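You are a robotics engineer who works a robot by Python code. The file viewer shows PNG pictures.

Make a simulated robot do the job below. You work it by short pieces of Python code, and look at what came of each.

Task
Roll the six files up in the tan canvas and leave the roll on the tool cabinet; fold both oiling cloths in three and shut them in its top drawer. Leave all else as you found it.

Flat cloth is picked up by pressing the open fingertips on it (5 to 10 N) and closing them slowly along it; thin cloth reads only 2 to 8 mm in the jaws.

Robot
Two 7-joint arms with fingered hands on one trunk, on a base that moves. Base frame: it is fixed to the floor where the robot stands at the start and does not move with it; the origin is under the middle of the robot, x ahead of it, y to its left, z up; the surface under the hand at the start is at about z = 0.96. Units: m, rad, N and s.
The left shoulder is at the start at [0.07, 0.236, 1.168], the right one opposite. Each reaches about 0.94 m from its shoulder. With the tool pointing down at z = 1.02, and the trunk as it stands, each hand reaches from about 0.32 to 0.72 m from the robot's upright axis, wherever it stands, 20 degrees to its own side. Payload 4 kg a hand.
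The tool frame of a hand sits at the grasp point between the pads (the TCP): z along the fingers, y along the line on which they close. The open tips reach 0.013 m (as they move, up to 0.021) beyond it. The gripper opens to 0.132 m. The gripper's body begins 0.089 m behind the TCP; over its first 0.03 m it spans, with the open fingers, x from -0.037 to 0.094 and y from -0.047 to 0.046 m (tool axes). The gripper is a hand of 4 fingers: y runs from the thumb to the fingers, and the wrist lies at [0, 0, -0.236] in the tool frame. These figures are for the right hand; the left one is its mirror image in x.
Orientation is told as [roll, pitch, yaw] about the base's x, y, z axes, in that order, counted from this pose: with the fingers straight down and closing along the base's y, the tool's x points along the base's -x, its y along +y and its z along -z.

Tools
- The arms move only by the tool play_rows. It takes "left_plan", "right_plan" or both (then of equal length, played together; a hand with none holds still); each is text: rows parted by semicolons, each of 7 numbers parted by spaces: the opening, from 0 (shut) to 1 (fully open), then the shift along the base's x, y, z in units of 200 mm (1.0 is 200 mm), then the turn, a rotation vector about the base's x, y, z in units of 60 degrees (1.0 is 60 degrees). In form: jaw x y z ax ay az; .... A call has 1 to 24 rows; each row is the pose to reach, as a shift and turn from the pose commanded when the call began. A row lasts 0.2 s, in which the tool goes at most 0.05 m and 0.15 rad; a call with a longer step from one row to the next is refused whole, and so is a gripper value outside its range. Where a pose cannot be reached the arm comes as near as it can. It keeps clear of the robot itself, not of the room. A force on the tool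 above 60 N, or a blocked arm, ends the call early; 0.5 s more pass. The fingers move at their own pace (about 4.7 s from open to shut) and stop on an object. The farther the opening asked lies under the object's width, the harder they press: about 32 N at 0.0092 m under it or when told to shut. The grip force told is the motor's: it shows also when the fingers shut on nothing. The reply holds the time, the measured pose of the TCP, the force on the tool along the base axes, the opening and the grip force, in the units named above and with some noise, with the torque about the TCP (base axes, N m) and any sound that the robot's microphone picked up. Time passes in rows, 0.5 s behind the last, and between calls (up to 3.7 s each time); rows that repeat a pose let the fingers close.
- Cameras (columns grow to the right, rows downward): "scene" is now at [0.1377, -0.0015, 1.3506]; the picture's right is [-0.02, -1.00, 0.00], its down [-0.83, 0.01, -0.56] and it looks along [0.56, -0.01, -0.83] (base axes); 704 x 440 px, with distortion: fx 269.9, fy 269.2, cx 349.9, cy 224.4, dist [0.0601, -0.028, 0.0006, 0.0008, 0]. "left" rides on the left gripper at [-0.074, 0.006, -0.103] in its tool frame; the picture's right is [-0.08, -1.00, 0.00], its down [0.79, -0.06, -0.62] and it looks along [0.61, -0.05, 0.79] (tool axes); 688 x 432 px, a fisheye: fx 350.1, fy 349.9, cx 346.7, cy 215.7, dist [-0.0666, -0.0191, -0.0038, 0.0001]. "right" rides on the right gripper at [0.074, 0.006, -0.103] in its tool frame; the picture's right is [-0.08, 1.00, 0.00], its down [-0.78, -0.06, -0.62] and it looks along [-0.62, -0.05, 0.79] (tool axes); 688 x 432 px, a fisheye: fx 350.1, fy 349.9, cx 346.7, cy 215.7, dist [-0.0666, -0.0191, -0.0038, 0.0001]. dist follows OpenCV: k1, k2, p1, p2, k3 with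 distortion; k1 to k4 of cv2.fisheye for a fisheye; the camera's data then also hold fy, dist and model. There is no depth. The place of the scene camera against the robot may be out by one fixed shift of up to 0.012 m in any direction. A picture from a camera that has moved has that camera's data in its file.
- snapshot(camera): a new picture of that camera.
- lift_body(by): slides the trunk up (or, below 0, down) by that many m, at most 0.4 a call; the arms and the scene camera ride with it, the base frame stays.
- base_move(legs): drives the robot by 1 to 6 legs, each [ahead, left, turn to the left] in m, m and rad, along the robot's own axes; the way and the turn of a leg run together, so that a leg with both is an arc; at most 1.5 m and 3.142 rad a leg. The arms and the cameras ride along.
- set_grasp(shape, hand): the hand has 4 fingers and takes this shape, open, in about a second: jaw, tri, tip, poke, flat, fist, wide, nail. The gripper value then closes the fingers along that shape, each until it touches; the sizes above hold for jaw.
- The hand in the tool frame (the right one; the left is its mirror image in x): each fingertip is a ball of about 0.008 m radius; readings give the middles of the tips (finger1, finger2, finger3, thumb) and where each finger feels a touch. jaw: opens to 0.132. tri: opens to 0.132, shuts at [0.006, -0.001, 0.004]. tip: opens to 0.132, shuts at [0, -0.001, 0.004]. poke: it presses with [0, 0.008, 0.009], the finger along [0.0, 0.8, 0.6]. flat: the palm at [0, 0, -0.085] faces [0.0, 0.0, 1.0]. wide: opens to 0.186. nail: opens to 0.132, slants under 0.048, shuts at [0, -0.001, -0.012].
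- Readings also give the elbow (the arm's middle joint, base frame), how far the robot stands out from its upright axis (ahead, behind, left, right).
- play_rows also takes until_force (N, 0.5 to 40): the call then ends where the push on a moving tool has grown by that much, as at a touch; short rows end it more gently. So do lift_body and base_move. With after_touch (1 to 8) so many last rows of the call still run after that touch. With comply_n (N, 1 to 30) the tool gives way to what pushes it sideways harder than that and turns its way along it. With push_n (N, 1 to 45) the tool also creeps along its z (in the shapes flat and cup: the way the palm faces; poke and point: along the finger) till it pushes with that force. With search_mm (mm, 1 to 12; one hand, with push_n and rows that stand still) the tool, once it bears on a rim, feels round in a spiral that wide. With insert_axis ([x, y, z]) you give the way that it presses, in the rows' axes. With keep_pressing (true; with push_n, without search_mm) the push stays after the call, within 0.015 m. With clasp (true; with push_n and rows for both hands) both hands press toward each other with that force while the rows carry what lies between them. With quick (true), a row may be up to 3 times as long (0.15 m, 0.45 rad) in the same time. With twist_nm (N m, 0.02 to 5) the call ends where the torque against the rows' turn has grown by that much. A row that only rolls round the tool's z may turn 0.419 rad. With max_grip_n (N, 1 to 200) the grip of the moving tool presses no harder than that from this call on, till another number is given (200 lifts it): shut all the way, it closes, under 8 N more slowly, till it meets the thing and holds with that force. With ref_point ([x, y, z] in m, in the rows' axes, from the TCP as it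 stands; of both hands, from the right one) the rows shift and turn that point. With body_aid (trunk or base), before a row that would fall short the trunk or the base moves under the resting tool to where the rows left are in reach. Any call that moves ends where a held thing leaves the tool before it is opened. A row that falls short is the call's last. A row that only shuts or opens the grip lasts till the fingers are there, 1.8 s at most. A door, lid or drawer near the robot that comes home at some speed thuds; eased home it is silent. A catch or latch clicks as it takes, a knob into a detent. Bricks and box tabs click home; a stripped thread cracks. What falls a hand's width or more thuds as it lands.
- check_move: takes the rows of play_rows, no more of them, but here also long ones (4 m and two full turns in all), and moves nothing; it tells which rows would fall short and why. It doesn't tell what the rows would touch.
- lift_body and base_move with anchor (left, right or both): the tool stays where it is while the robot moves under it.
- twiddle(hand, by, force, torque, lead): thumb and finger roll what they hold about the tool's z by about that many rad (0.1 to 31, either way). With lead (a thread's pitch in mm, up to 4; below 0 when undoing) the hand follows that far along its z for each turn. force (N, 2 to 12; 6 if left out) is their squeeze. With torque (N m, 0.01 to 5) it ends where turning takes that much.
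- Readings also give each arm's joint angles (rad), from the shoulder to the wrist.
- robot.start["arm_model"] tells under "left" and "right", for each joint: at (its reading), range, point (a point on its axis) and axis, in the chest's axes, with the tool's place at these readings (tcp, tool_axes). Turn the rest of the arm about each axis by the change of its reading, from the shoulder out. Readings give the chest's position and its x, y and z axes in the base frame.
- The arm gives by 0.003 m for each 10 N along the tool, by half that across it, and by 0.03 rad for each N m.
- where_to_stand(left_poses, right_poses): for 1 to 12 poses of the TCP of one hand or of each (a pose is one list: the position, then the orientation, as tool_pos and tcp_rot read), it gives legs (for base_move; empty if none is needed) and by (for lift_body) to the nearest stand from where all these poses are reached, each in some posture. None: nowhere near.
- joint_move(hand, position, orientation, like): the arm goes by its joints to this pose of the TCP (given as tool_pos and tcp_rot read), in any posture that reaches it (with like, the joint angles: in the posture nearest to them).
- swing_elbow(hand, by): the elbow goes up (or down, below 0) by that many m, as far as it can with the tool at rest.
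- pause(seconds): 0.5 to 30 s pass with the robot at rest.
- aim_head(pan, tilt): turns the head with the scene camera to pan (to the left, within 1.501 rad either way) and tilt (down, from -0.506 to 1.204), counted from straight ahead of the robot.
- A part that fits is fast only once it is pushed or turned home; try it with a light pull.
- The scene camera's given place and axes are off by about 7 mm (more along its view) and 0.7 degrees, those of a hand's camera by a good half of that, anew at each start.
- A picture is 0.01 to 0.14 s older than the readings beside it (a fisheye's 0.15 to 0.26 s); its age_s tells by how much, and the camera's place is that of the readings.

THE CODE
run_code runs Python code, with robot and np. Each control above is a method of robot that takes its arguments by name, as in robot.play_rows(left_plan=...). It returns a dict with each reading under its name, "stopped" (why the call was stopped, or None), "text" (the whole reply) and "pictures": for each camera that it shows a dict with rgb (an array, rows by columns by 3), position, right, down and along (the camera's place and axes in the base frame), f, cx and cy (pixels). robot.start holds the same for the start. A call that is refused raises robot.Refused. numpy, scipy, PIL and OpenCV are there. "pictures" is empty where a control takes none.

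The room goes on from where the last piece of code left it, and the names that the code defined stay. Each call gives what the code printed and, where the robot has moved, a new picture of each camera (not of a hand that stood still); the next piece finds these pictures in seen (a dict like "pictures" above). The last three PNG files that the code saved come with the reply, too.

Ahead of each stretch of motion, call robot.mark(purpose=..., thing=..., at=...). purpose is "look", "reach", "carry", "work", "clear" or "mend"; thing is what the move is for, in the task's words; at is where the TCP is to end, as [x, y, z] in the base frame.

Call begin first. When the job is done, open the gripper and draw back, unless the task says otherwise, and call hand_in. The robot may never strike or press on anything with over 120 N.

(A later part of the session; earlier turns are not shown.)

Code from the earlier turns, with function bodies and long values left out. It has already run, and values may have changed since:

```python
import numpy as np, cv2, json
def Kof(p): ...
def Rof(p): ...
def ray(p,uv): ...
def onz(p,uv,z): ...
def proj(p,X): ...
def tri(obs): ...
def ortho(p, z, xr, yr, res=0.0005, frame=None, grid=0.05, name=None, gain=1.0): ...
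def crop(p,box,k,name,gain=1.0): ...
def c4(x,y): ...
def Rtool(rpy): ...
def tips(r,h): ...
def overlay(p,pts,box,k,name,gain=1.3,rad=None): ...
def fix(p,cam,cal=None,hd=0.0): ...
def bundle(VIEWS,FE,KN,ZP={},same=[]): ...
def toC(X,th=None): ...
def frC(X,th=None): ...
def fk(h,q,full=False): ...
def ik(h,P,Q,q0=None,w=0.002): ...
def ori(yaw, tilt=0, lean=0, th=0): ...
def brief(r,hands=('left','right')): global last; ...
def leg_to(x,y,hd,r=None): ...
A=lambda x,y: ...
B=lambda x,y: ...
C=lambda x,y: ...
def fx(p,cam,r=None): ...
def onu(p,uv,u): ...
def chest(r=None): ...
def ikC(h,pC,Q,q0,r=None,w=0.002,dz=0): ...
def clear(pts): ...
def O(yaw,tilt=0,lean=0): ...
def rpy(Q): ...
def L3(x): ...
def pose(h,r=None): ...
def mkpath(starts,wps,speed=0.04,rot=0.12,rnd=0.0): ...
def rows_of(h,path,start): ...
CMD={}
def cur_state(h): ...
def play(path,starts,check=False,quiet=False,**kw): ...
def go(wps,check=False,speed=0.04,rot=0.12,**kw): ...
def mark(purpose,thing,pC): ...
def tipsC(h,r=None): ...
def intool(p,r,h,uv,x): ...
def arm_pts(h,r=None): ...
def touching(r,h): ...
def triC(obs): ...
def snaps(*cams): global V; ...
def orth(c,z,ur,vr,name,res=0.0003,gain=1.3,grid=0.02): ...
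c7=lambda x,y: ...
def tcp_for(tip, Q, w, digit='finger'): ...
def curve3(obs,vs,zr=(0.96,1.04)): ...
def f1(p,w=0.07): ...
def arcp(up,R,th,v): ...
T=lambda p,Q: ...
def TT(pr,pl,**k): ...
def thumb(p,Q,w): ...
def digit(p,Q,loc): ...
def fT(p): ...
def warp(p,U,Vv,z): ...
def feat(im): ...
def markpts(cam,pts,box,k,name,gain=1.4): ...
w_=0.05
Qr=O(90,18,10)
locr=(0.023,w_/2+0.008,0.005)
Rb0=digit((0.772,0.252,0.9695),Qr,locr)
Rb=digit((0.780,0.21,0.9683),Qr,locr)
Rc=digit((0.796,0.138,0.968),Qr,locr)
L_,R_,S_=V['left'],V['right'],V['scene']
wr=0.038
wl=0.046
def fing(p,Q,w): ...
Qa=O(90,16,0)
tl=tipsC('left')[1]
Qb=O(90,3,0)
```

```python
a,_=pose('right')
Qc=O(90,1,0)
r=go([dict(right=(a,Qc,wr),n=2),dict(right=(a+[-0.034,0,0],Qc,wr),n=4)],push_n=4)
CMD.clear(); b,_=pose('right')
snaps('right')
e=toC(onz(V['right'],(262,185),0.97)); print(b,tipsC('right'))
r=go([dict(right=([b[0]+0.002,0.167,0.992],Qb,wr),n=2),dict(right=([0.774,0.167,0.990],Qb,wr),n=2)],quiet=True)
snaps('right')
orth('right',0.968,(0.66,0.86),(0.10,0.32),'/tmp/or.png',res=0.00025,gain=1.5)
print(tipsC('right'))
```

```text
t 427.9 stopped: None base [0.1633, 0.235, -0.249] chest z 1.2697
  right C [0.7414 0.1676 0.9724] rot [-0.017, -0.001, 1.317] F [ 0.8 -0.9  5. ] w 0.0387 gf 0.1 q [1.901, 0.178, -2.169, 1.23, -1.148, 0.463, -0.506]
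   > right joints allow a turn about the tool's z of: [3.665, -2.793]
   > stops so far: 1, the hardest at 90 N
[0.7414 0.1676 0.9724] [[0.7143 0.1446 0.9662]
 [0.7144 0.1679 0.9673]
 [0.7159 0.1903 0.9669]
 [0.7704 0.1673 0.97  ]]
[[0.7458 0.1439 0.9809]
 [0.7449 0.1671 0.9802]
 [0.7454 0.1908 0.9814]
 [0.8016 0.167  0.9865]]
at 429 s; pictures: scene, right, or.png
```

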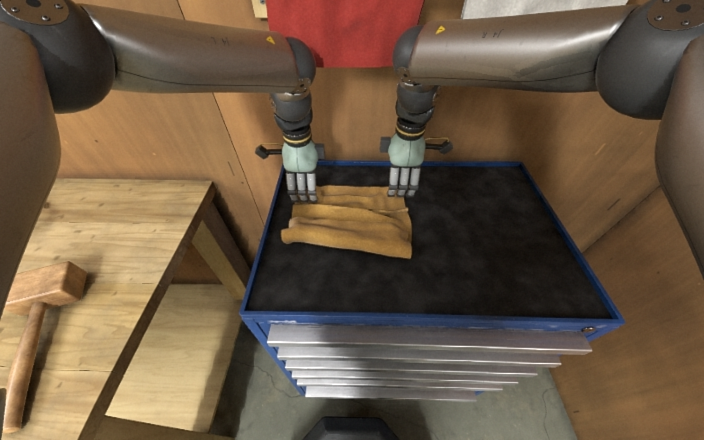

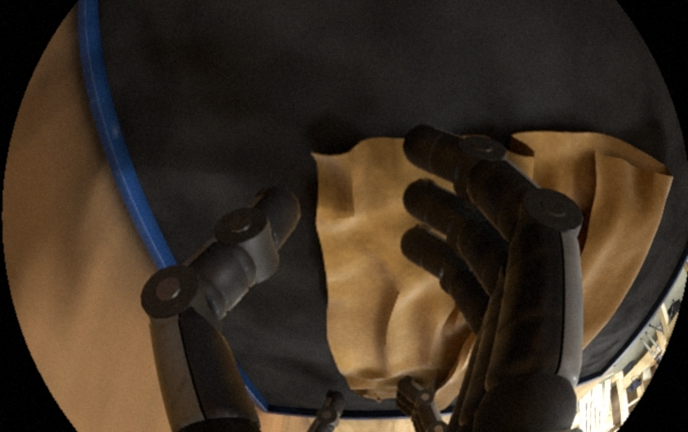

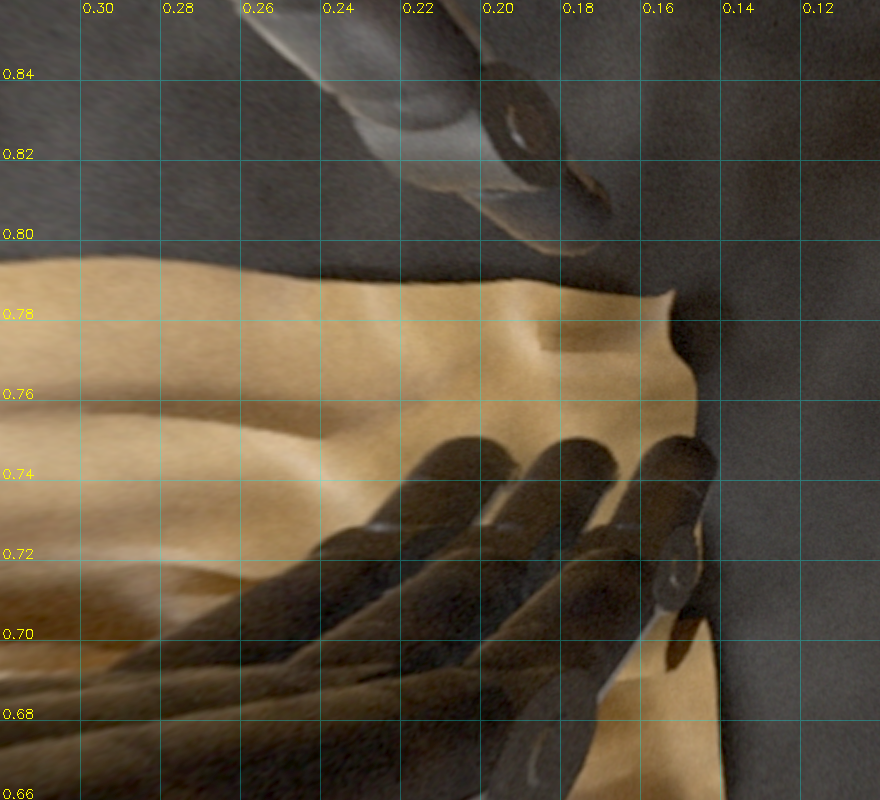

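```python
mark('work','tan canvas',(0.755,0.28,0.975))
Q2=O(90,2,0)
r=go([dict(right=([0.777,0.169,0.9735],Q2,wr),n=3)],until_force=6,quiet=True)
CMD.clear(); a,b=pose('right')[0],pose('left')[0]; print(a,b)
r=go([dict(right=([a[0]-0.012,0.169,0.974],O(90,3),0),left=([b[0]-0.016,b[1]-0.002,0.9745],O(90,3),0),n=10),
      dict(right=(None,None,0),left=(None,None,0),n=3)],max_grip_n=14)
CMD.clear()
snaps()
crop(V['right'],(200,80,520,400),3,'/tmp/c_r.png',1.5)
crop(V['left'],(180,80,500,400),3,'/tmp/c_l.png',1.4)
```

```text
[0.7759 0.168  0.9729] [0.7665 0.3989 0.974 ]
t 434.0 stopped: None base [0.1633, 0.235, -0.249] chest z 1.2698
  left C [0.7509 0.3965 0.9747] rot [-0.049, 0.0, 1.321] F [0.1 0.1 2.4] w 0.0 gf 11.7 q [1.927, 0.213, -2.213, 1.258, -1.101, 0.452, -0.515]
  right C [0.7646 0.1692 0.974 ] rot [-0.056, 0.0, 1.318] F [ 0.8 -0.5  3.2] w 0.0 gf 13.2 q [1.885, 0.143, -2.18, 1.143, -1.14, 0.461, -0.543]
   > left_mean force: [0.21, -0.05, 1.08]
   > right_mean force: [0.17, -0.58, 1.9]
   > left joints allow a turn about the tool's z of: [2.618, -3.665]
   > right joints allow a turn about the tool's z of: [3.665, -2.618]
   > stops so far: 1, the hardest at 90 N
at 434 s; pictures: scene, right, left, c_r.png, c_l.png
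```

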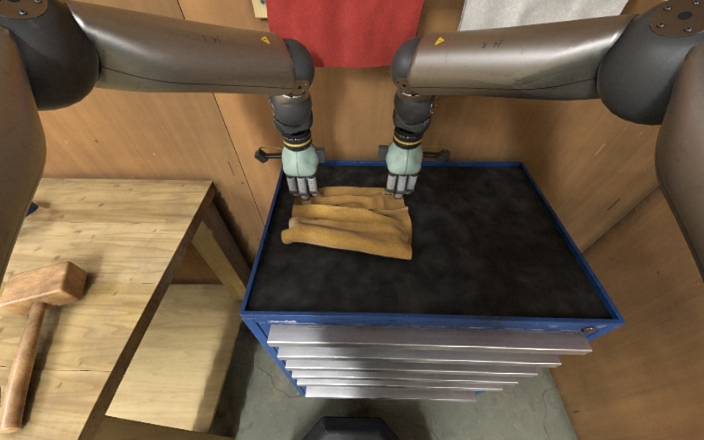

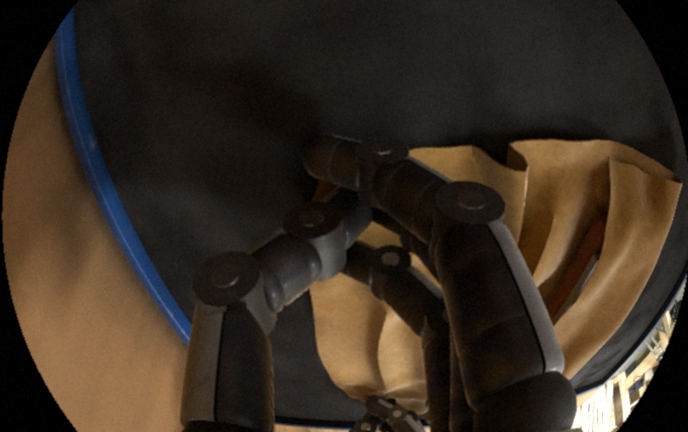

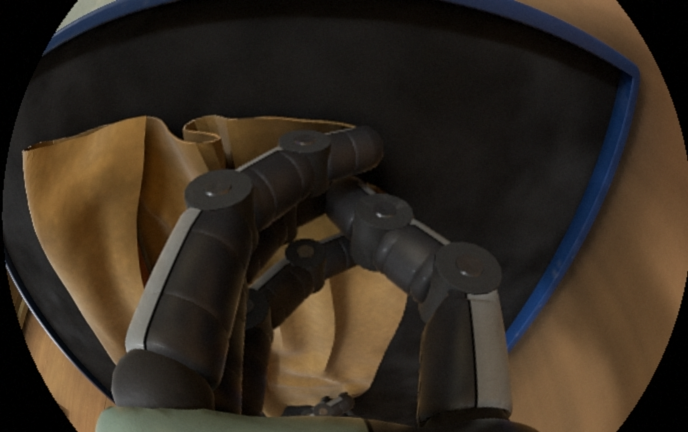

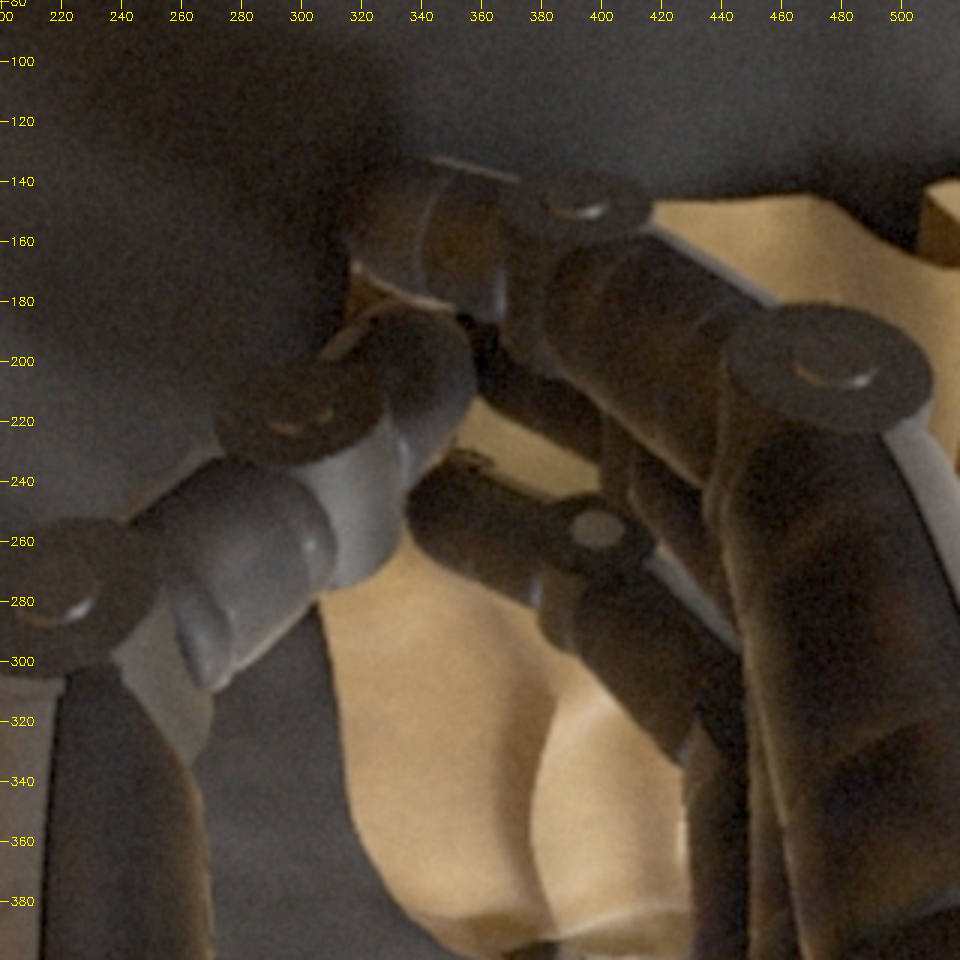

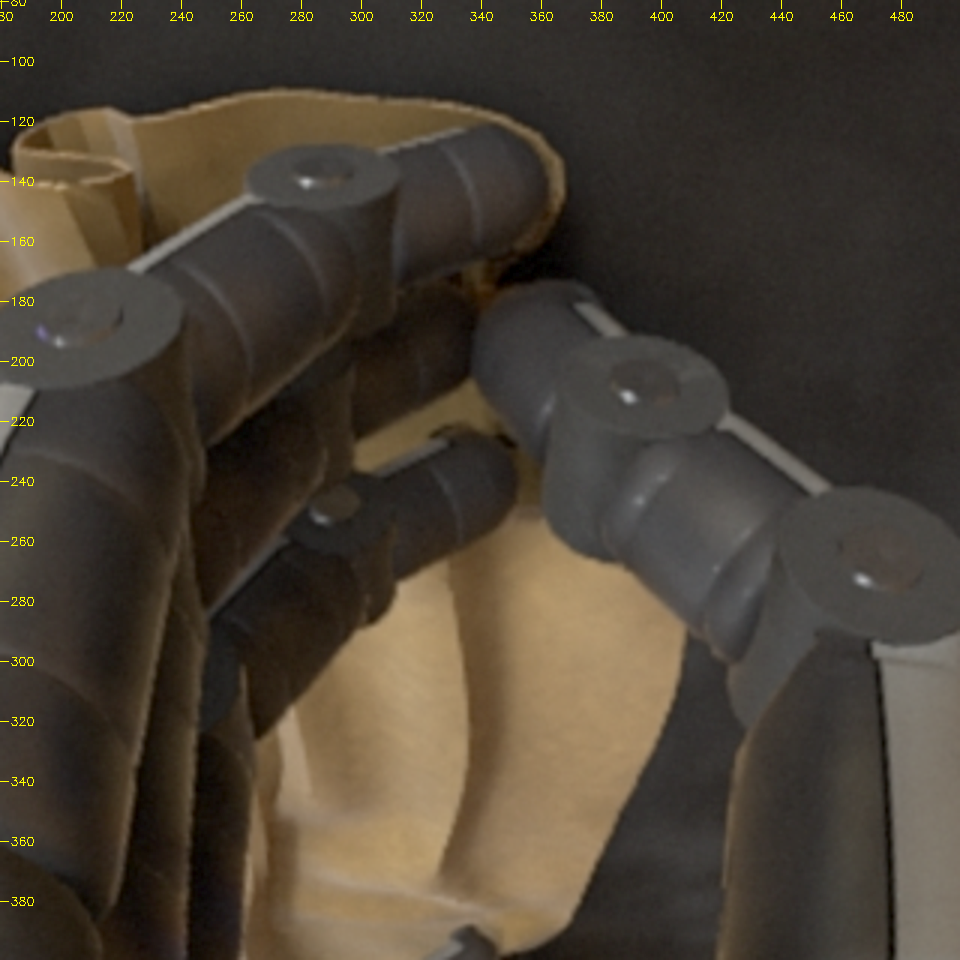

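```python
a,b=pose('right')[0],pose('left')[0]
r=go([dict(right=(a+[-0.003,0,0.008],O(90,5),0),left=(b+[-0.003,0,0.008],O(90,5),0),n=2),
      dict(right=(a+[-0.012,0,0.028],O(90,9),0),left=(b+[-0.010,0,0.028],O(90,9),0),n=3)],max_grip_n=14)
snaps()
crop(V['right'],(200,80,520,400),3,'/tmp/c_r.png',1.5)
crop(V['left'],(180,80,500,400),3,'/tmp/c_l.png',1.4)
crop(V['scene'],(250,160,450,280),7,'/tmp/sc.png',1.2)
```

```text
t 436.5 stopped: None base [0.1632, 0.235, -0.249] chest z 1.2697
  left C [0.7406 0.3966 1.0015] rot [-0.16, 0.0, 1.319] F [0.4 0.  0.6] w 0.0 gf 3.5 q [1.998, 0.307, -2.161, 1.468, -1.089, 0.3, -0.414]
  right C [0.7516 0.1692 1.0006] rot [-0.155, 0.002, 1.323] F [ 0.  -0.8  0. ] w 0.0 gf 2.9 q [1.957, 0.243, -2.119, 1.368, -1.129, 0.311, -0.438]
   > left joints allow a turn about the tool's z of: [2.793, -3.491]
   > right joints allow a turn about the tool's z of: [3.491, -2.793]
   > stops so far: 1, the hardest at 90 N
at 437 s; pictures: scene, right, left, c_r.png, c_l.png, sc.png
```

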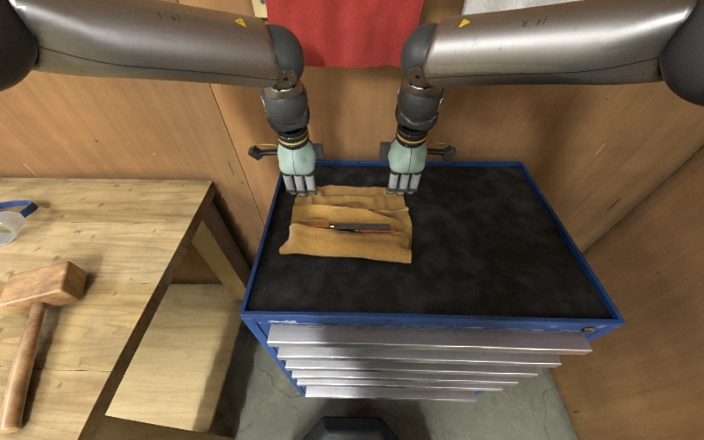

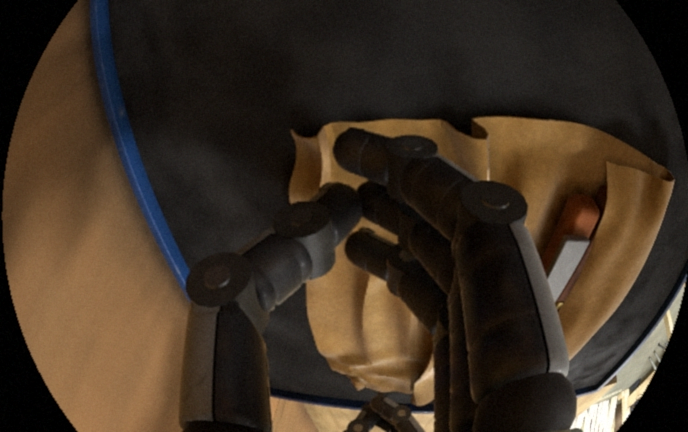

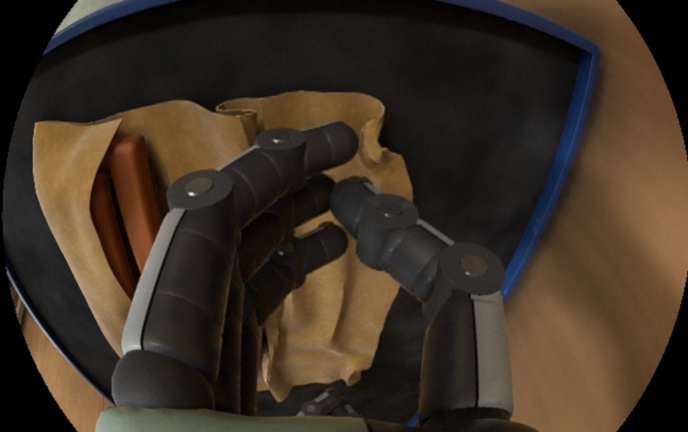

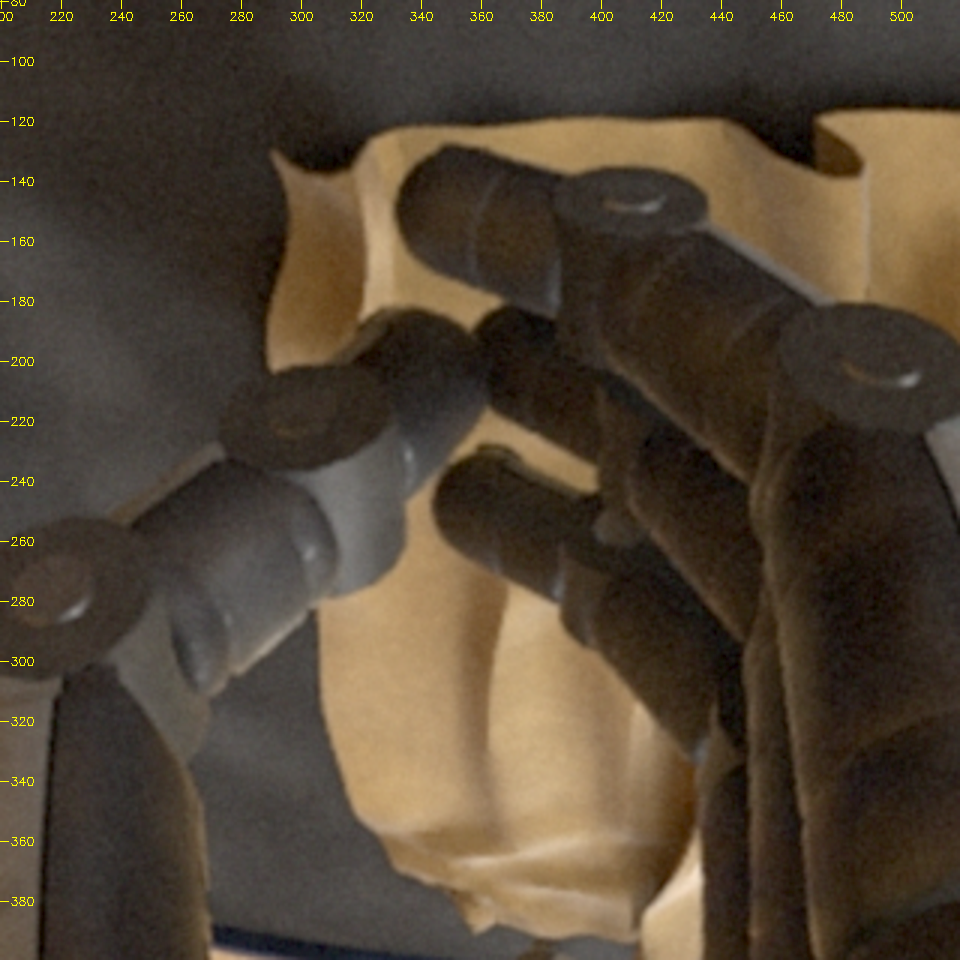

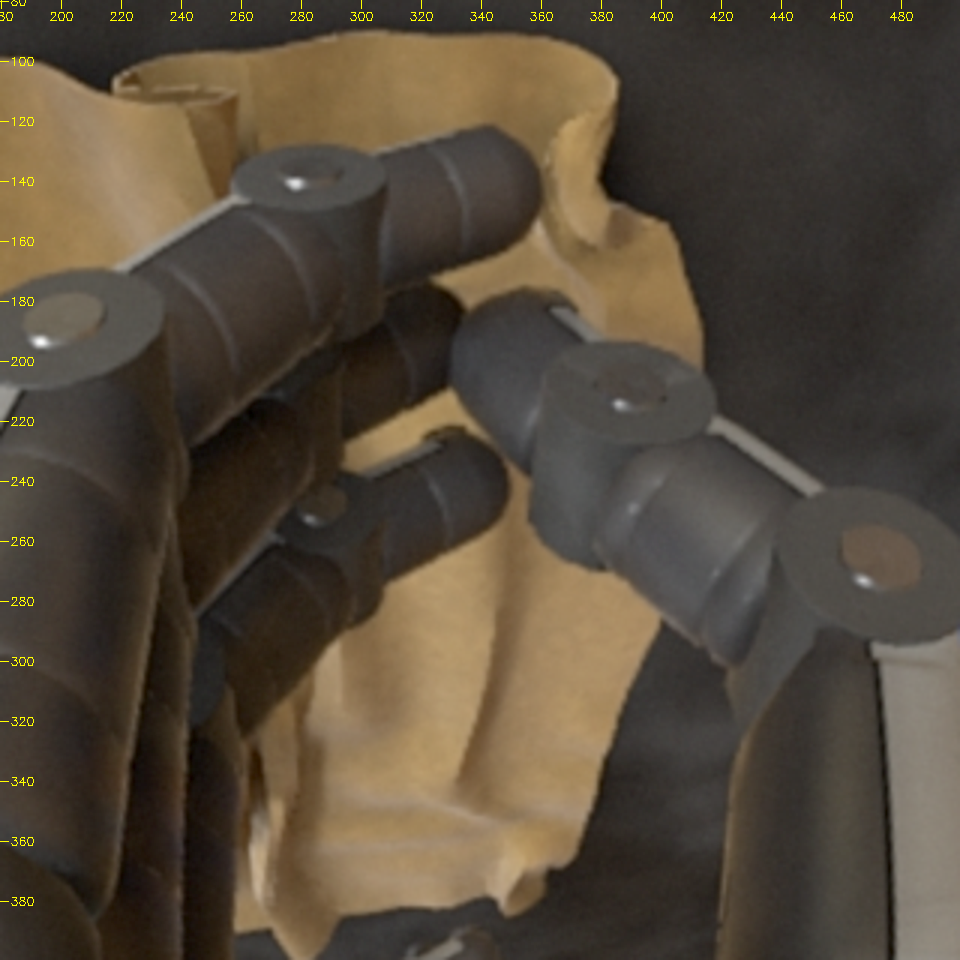

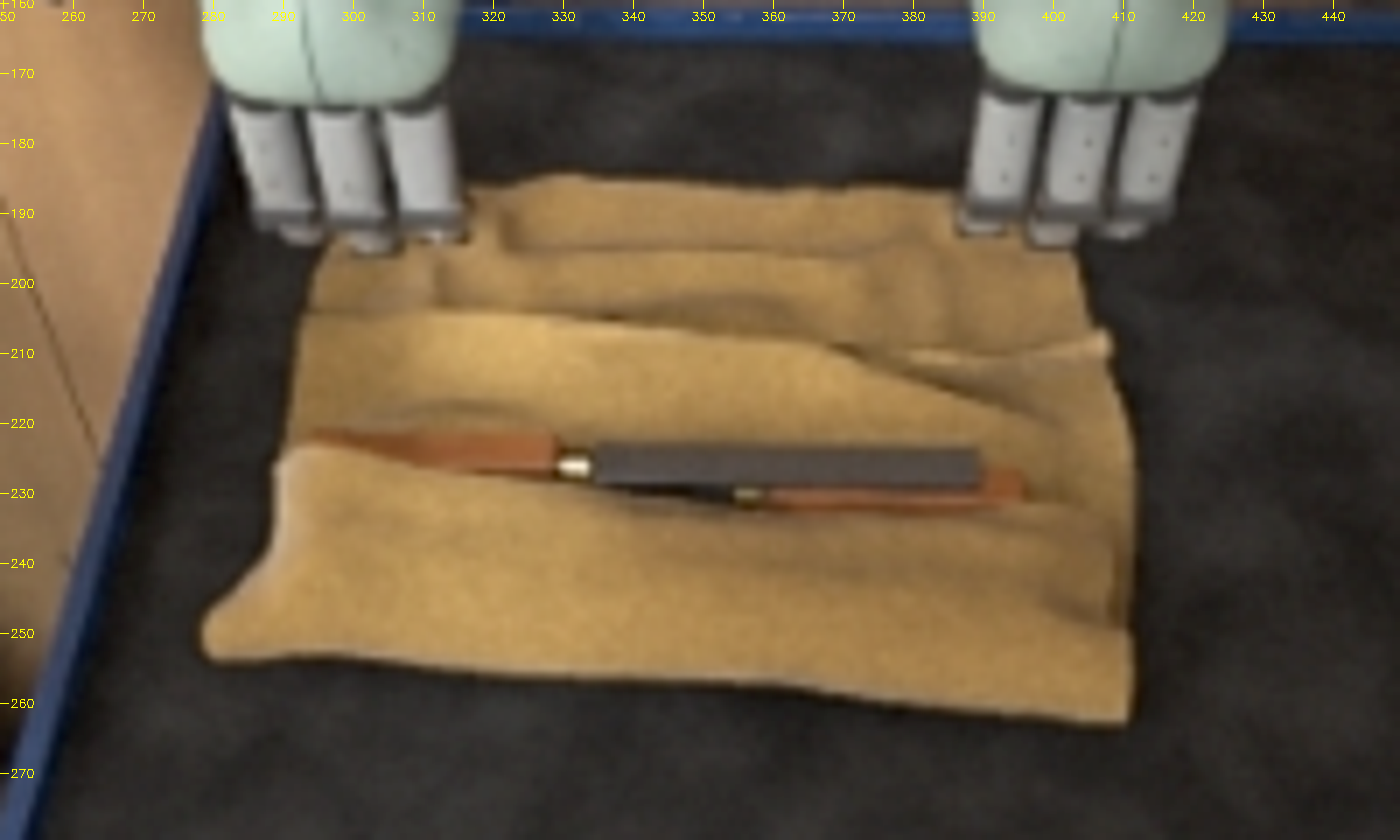

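```python
snaps()
orth('left',0.975,(0.54,0.82),(0.17,0.47),'/tmp/ol.png',res=0.0003,gain=1.4)
orth('right',0.975,(0.54,0.82),(0.11,0.41),'/tmp/or.png',res=0.0003,gain=1.5)
orth('scene',0.975,(0.52,0.82),(0.10,0.48),'/tmp/o.png',res=0.00035)
```

```text
at 439 s; pictures: ol.png, or.png, o.png
```

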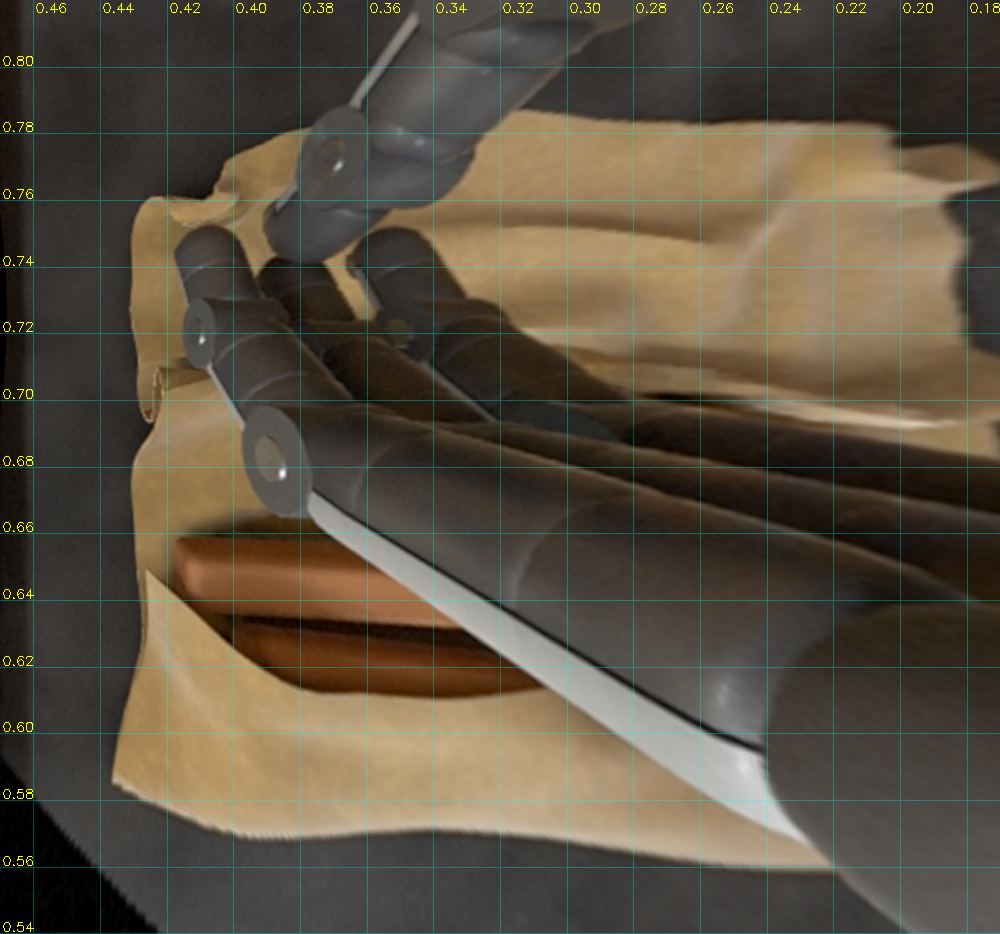

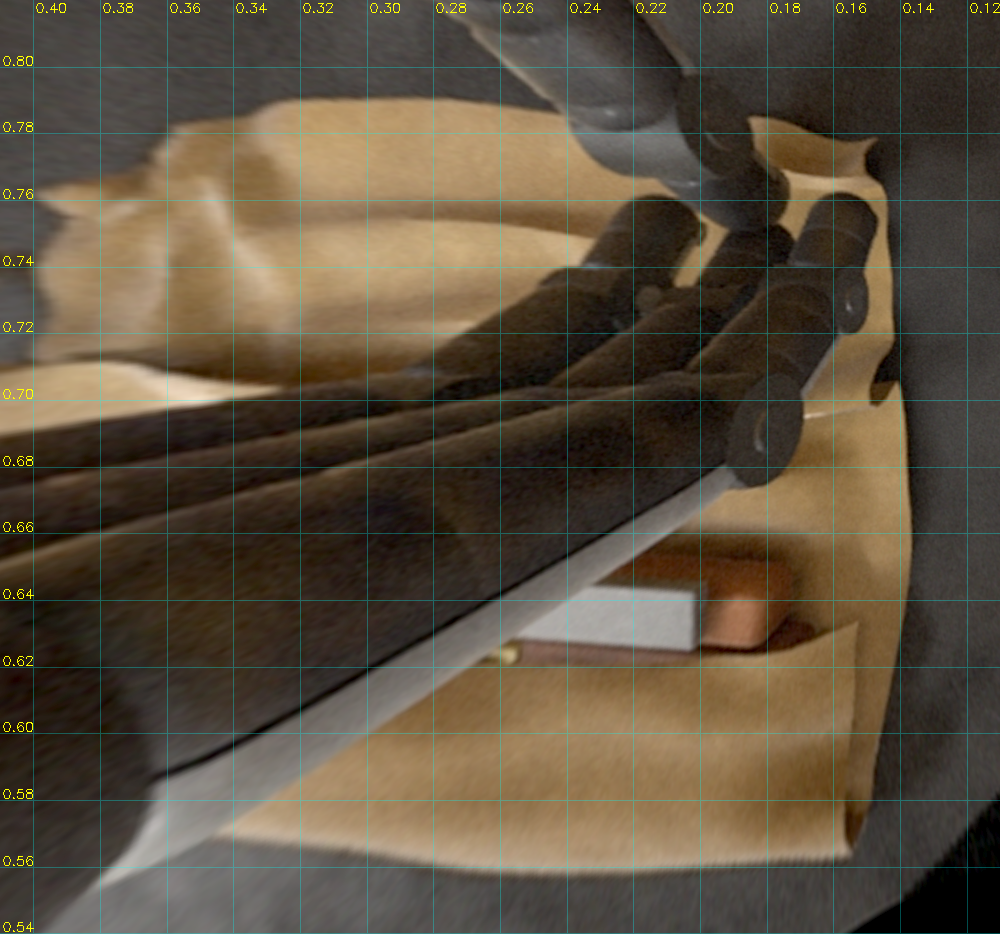

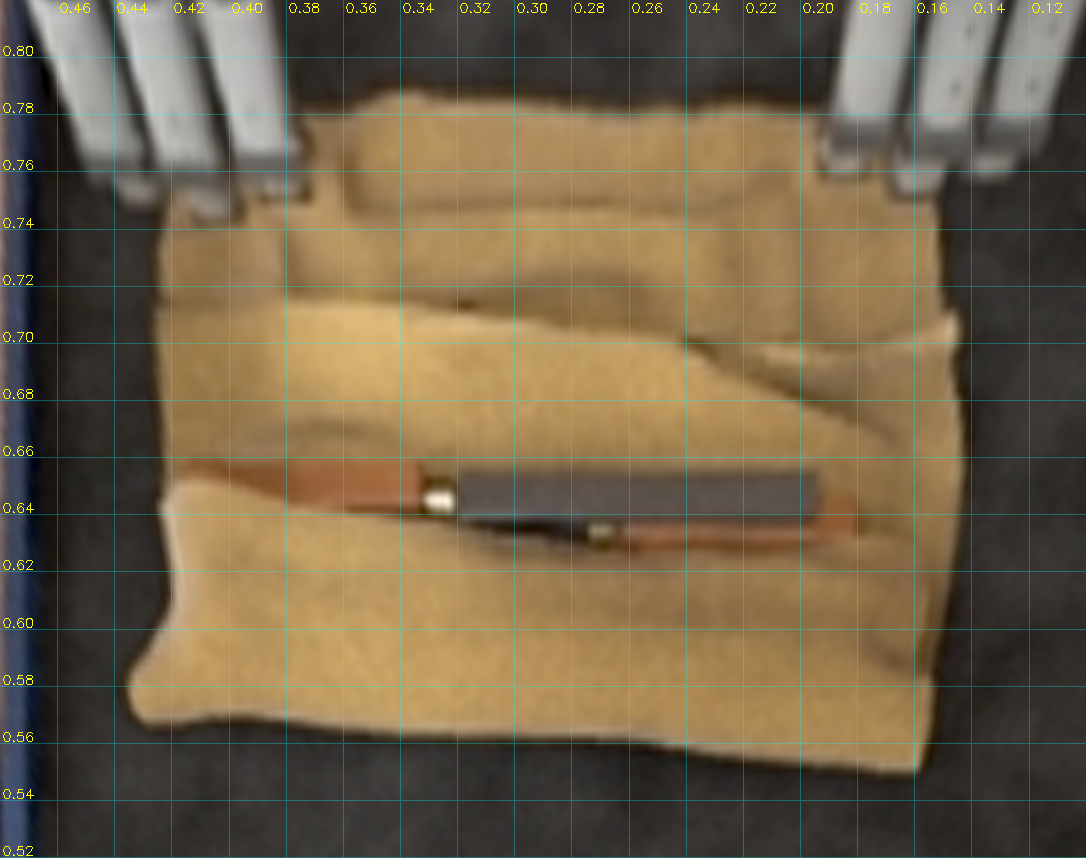

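```python
mark('mend','files',(0.606,0.298,0.976))
Qs=O(87,1)
r=go([dict(left=([0.70,0.388,1.03],O(89,5),0.03),right=([0.70,0.19,1.03],O(89,5),0.03),n=5),
      dict(left=([0.63,0.374,1.03],Qs,0.08),right=([0.62,0.222,1.03],Qs,0.08),n=9),
      dict(left=([0.616,0.372,1.005],Qs,0.1),right=([0.605,0.225,1.005],Qs,0.1),n=5)],quiet=True)
snaps('left','right')
print(last['left_grip_width'],tipsC('left'),tipsC('right'))
for h,n in(('left','/tmp/c_l.png'),('right','/tmp/c_r.png')):
    p,Q_=pose(h); t=np.array([p+toC(Q_@np.array(x)) for x in([-0.023,0.058,0],[0,0.058,0],[0.023,0.058,0],[0,-0.059,0])]); t[:,2]=0.97
    markpts(h,t,(140,20,560,400),3,n)
```

```text
0.0691 [[0.5756 0.3977 0.9964]
 [0.5733 0.3748 0.9971]
 [0.5711 0.3517 0.9984]
 [0.6597 0.3694 1.0004]] [[0.5622 0.2043 0.9978]
 [0.5637 0.2277 0.9958]
 [0.5649 0.2508 0.9974]
 [0.6458 0.2232 1.0003]]
at 444 s; pictures: scene, right, left, c_l.png, c_r.png
```

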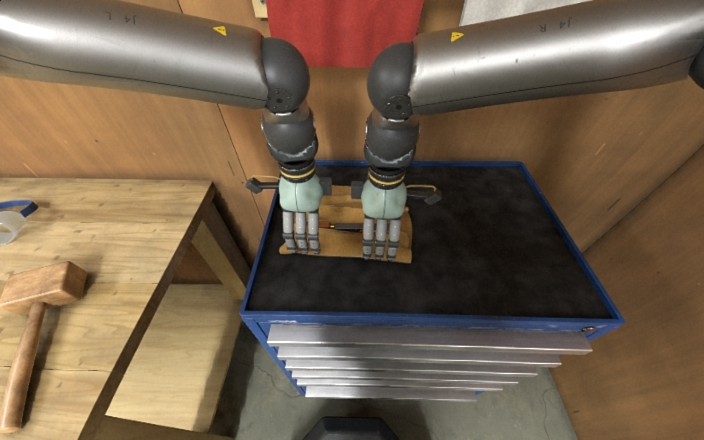

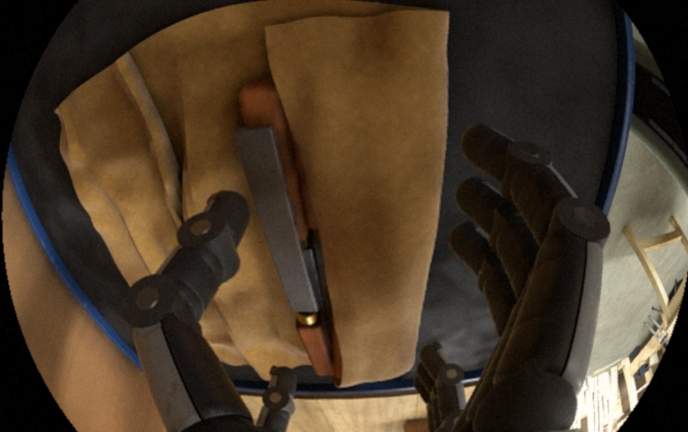

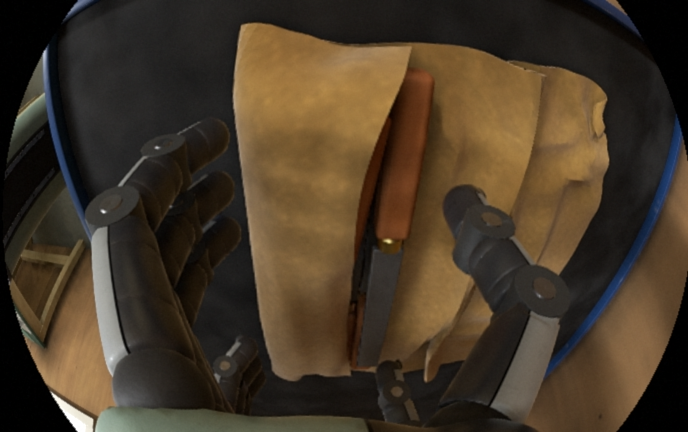

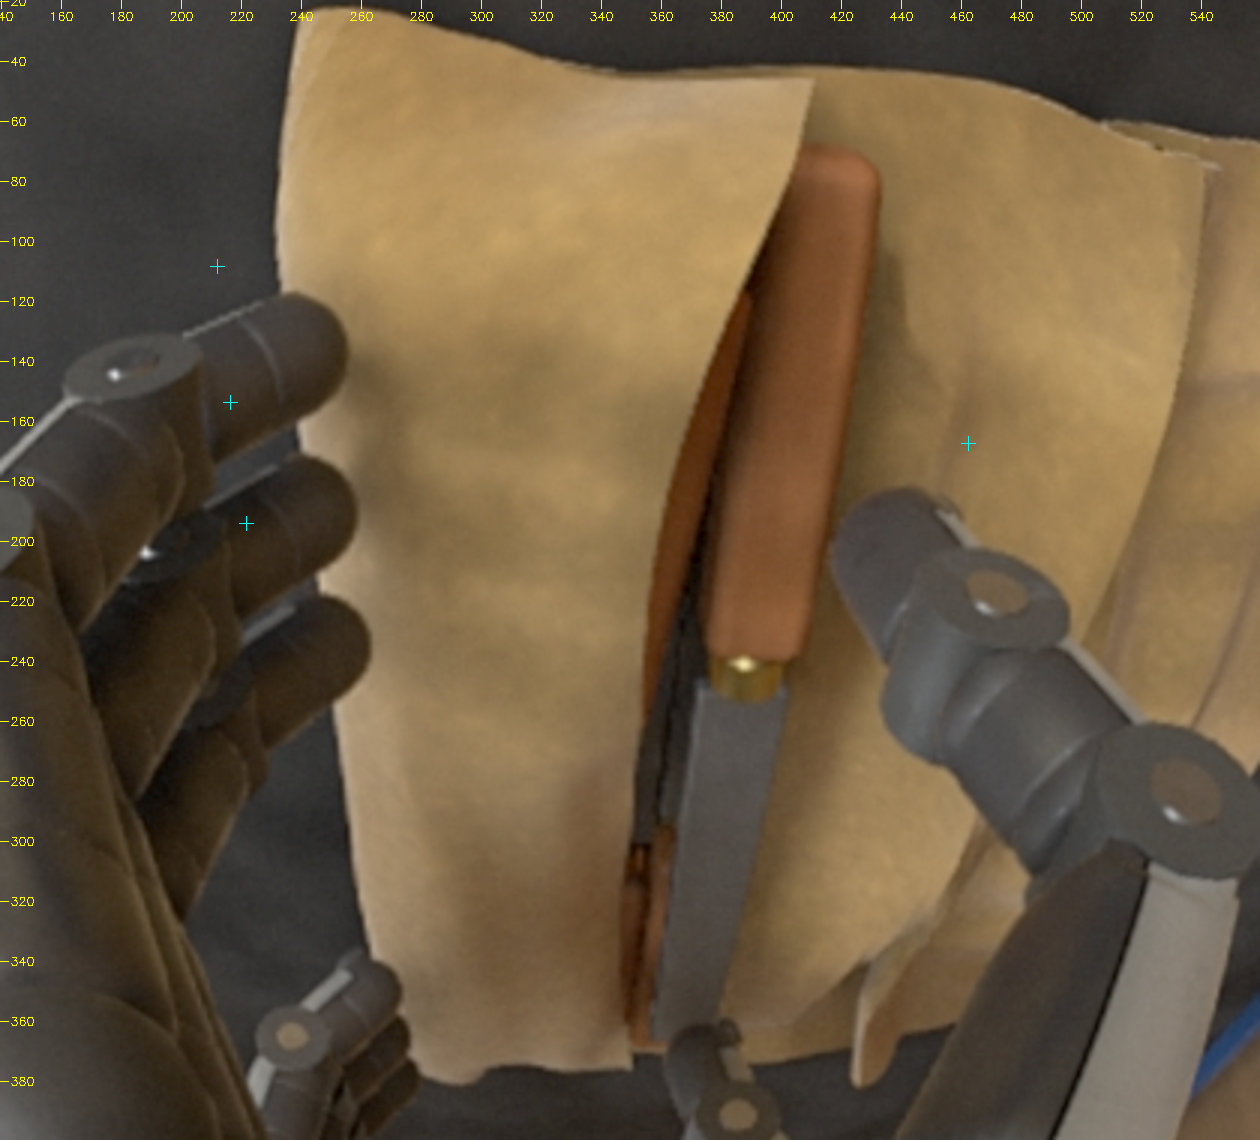

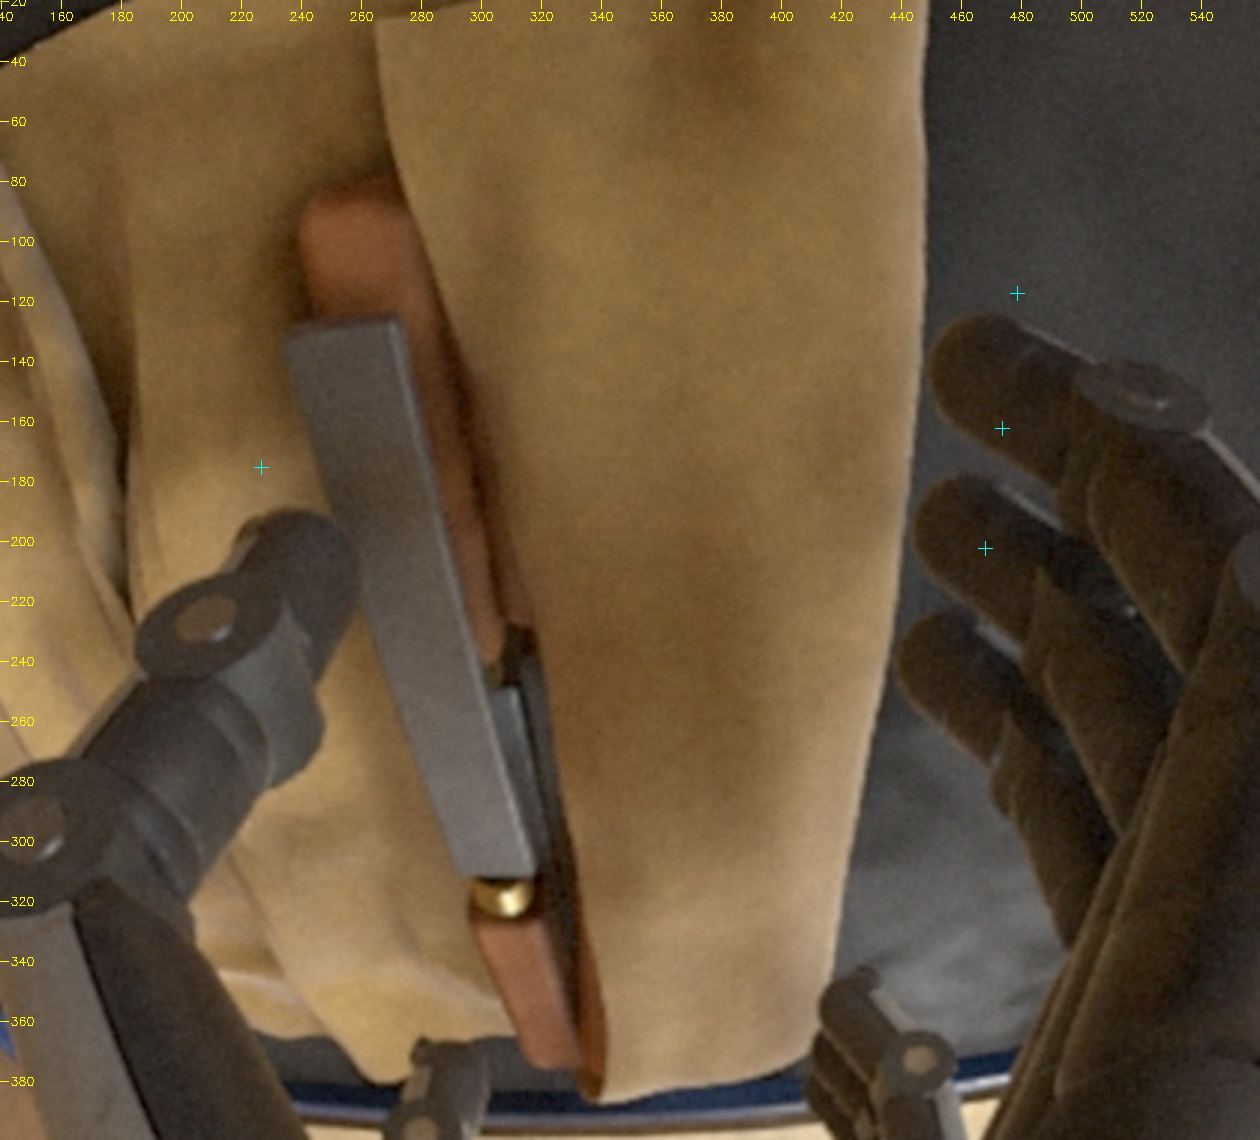

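```python
r=go([dict(left=([0.616,0.372,0.990],Qs,0.1),right=([0.605,0.225,0.990],Qs,0.1),n=2),
      dict(left=([0.616,0.372,0.9765],Qs,0.1),right=([0.605,0.225,0.9765],Qs,0.1),n=2)],until_force=5)
CMD.clear(); print(tipsC('left'),tipsC('right'))
if max(pose('left')[0][2],pose('right')[0][2])<0.979:
    r=go([dict(left=([0.608,0.372,0.9765],Qs,0.073),right=([0.597,0.225,0.9765],Qs,0.073),n=8),dict(left=(None,None,None),right=(None,None,None),n=2)],max_grip_n=8)
    print(tipsC('left'),tipsC('right'))
```

```text
t 445.9 stopped: None base [0.1633, 0.235, -0.249] chest z 1.2698
  left C [0.6161 0.3718 0.9753] rot [-0.021, 0.003, 1.265] F [ 0.2  0.3 -0.1] w 0.0992 gf 0.0 q [1.977, 0.389, -2.061, 1.824, -1.152, 0.26, -0.223]
  right C [0.6037 0.2254 0.9748] rot [-0.016, 0.007, 1.271] F [ 0.3 -0.7  0.1] w 0.0992 gf 0.0 q [1.937, 0.26, -1.99, 1.778, -1.192, 0.262, -0.023]
   > left joints allow a turn about the tool's z of: [2.967, -3.316]
   > right joints allow a turn about the tool's z of: [3.142, -3.142]
   > stops so far: 1, the hardest at 90 N
[[0.5602 0.3985 0.9686]
 [0.5592 0.3744 0.9684]
 [0.5581 0.3515 0.9684]
 [0.6748 0.3688 0.9722]] [[0.5441 0.2056 0.9691]
 [0.5462 0.2285 0.9674]
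 [0.5473 0.2516 0.9676]
 [0.664  0.2228 0.9723]]
t 448.4 stopped: None base [0.1633, 0.235, -0.249] chest z 1.2698
  left C [0.6081 0.3728 0.9764] rot [-0.019, -0.003, 1.265] F [ 0.  -0.1 -0.1] w 0.0713 gf 0.1 q [1.983, 0.393, -2.054, 1.854, -1.162, 0.253, -0.202]
  right C [0.5974 0.2251 0.9766] rot [-0.016, -0.002, 1.271] F [ 0.1 -0.9  0.3] w 0.0719 gf 0.1 q [1.939, 0.274, -1.981, 1.806, -1.19, 0.257, -0.007]
   > left_mean force: [0.23, -0.14, -0.1]
   > right_mean force: [0.15, -0.85, -0.02]
   > left joints allow a turn about the tool's z of: [2.967, -3.316]
   > right joints allow a turn about the tool's z of: [2.967, -3.142]
   > stops so far: 1, the hardest at 90 N
[[0.5669 0.3983 0.9713]
 [0.5646 0.3749 0.9699]
 [0.5628 0.3531 0.9709]
 [0.6532 0.3696 0.9742]] [[0.5525 0.2051 0.9707]
 [0.5529 0.228  0.971 ]
 [0.555  0.2506 0.9711]
 [0.6446 0.2228 0.9742]]
at 448 s; pictures: scene, right, left
```

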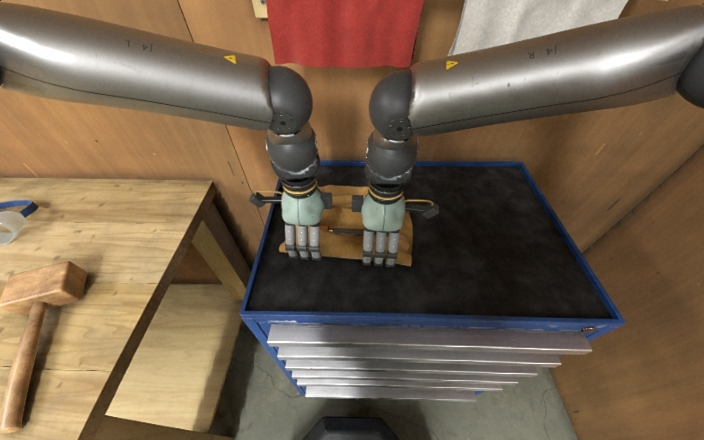

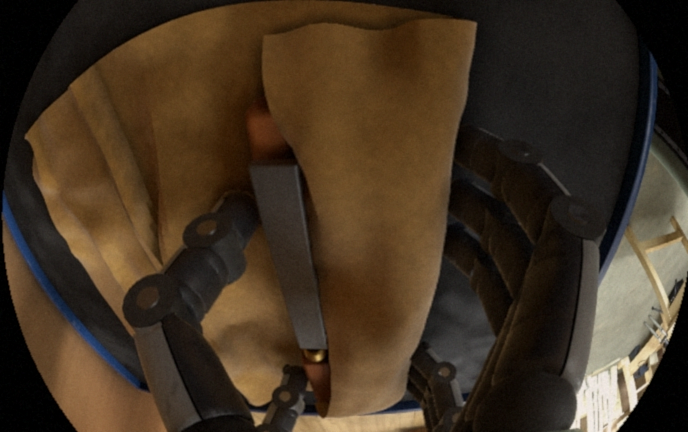

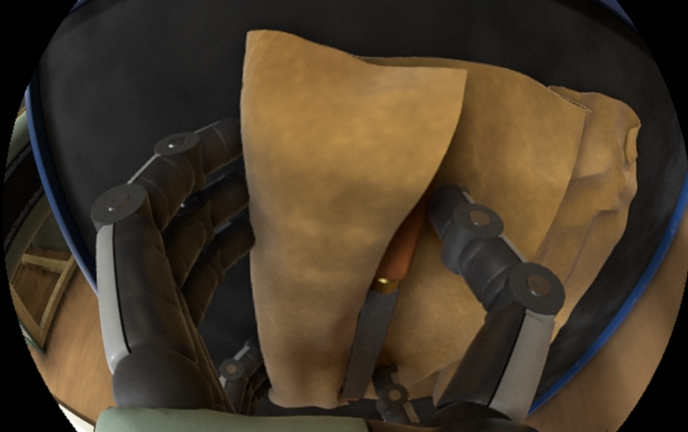

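```python
mark('reach','tan canvas',(0.744,0.28,0.975))
wl=0.036;wr=0.05; Q=O(90,1)
r=go([dict(left=([0.609,0.372,0.978],Qs,0.086),right=([0.598,0.225,0.978],Qs,0.086),n=3),
      dict(left=([0.612,0.372,1.02],Qs,0.086),right=([0.601,0.225,1.02],Qs,0.086),n=3),
      dict(left=([0.70,0.384,1.025],Q,0.052),right=([0.70,0.183,1.025],Q,0.056),n=6),
      dict(left=([0.744,0.387,1.0],Q,wl),right=([0.744,0.169,1.0],Q,wr),n=4),
      dict(left=([0.744,0.387,0.99],Q,wl),right=([0.744,0.169,0.99],Q,wr),n=1)],max_grip_n=12,quiet=True)
snaps('left','right')
print(last['left_grip_width'],tipsC('left'),tipsC('right'))
for h,n in(('left','/tmp/c_l.png'),('right','/tmp/c_r.png')):
    t=tipsC(h).copy(); t[:,2]=0.962
    markpts(h,t,(180,60,520,360),3,n)
```

```text
0.035 [[0.7188 0.411  0.9842]
 [0.7178 0.3873 0.9846]
 [0.7187 0.3641 0.9854]
 [0.7705 0.3877 0.9877]] [[0.7119 0.1463 0.9835]
 [0.7113 0.1692 0.9843]
 [0.7122 0.1919 0.9848]
 [0.7794 0.169  0.9885]]
at 453 s; pictures: scene, right, left, c_l.png, c_r.png
```

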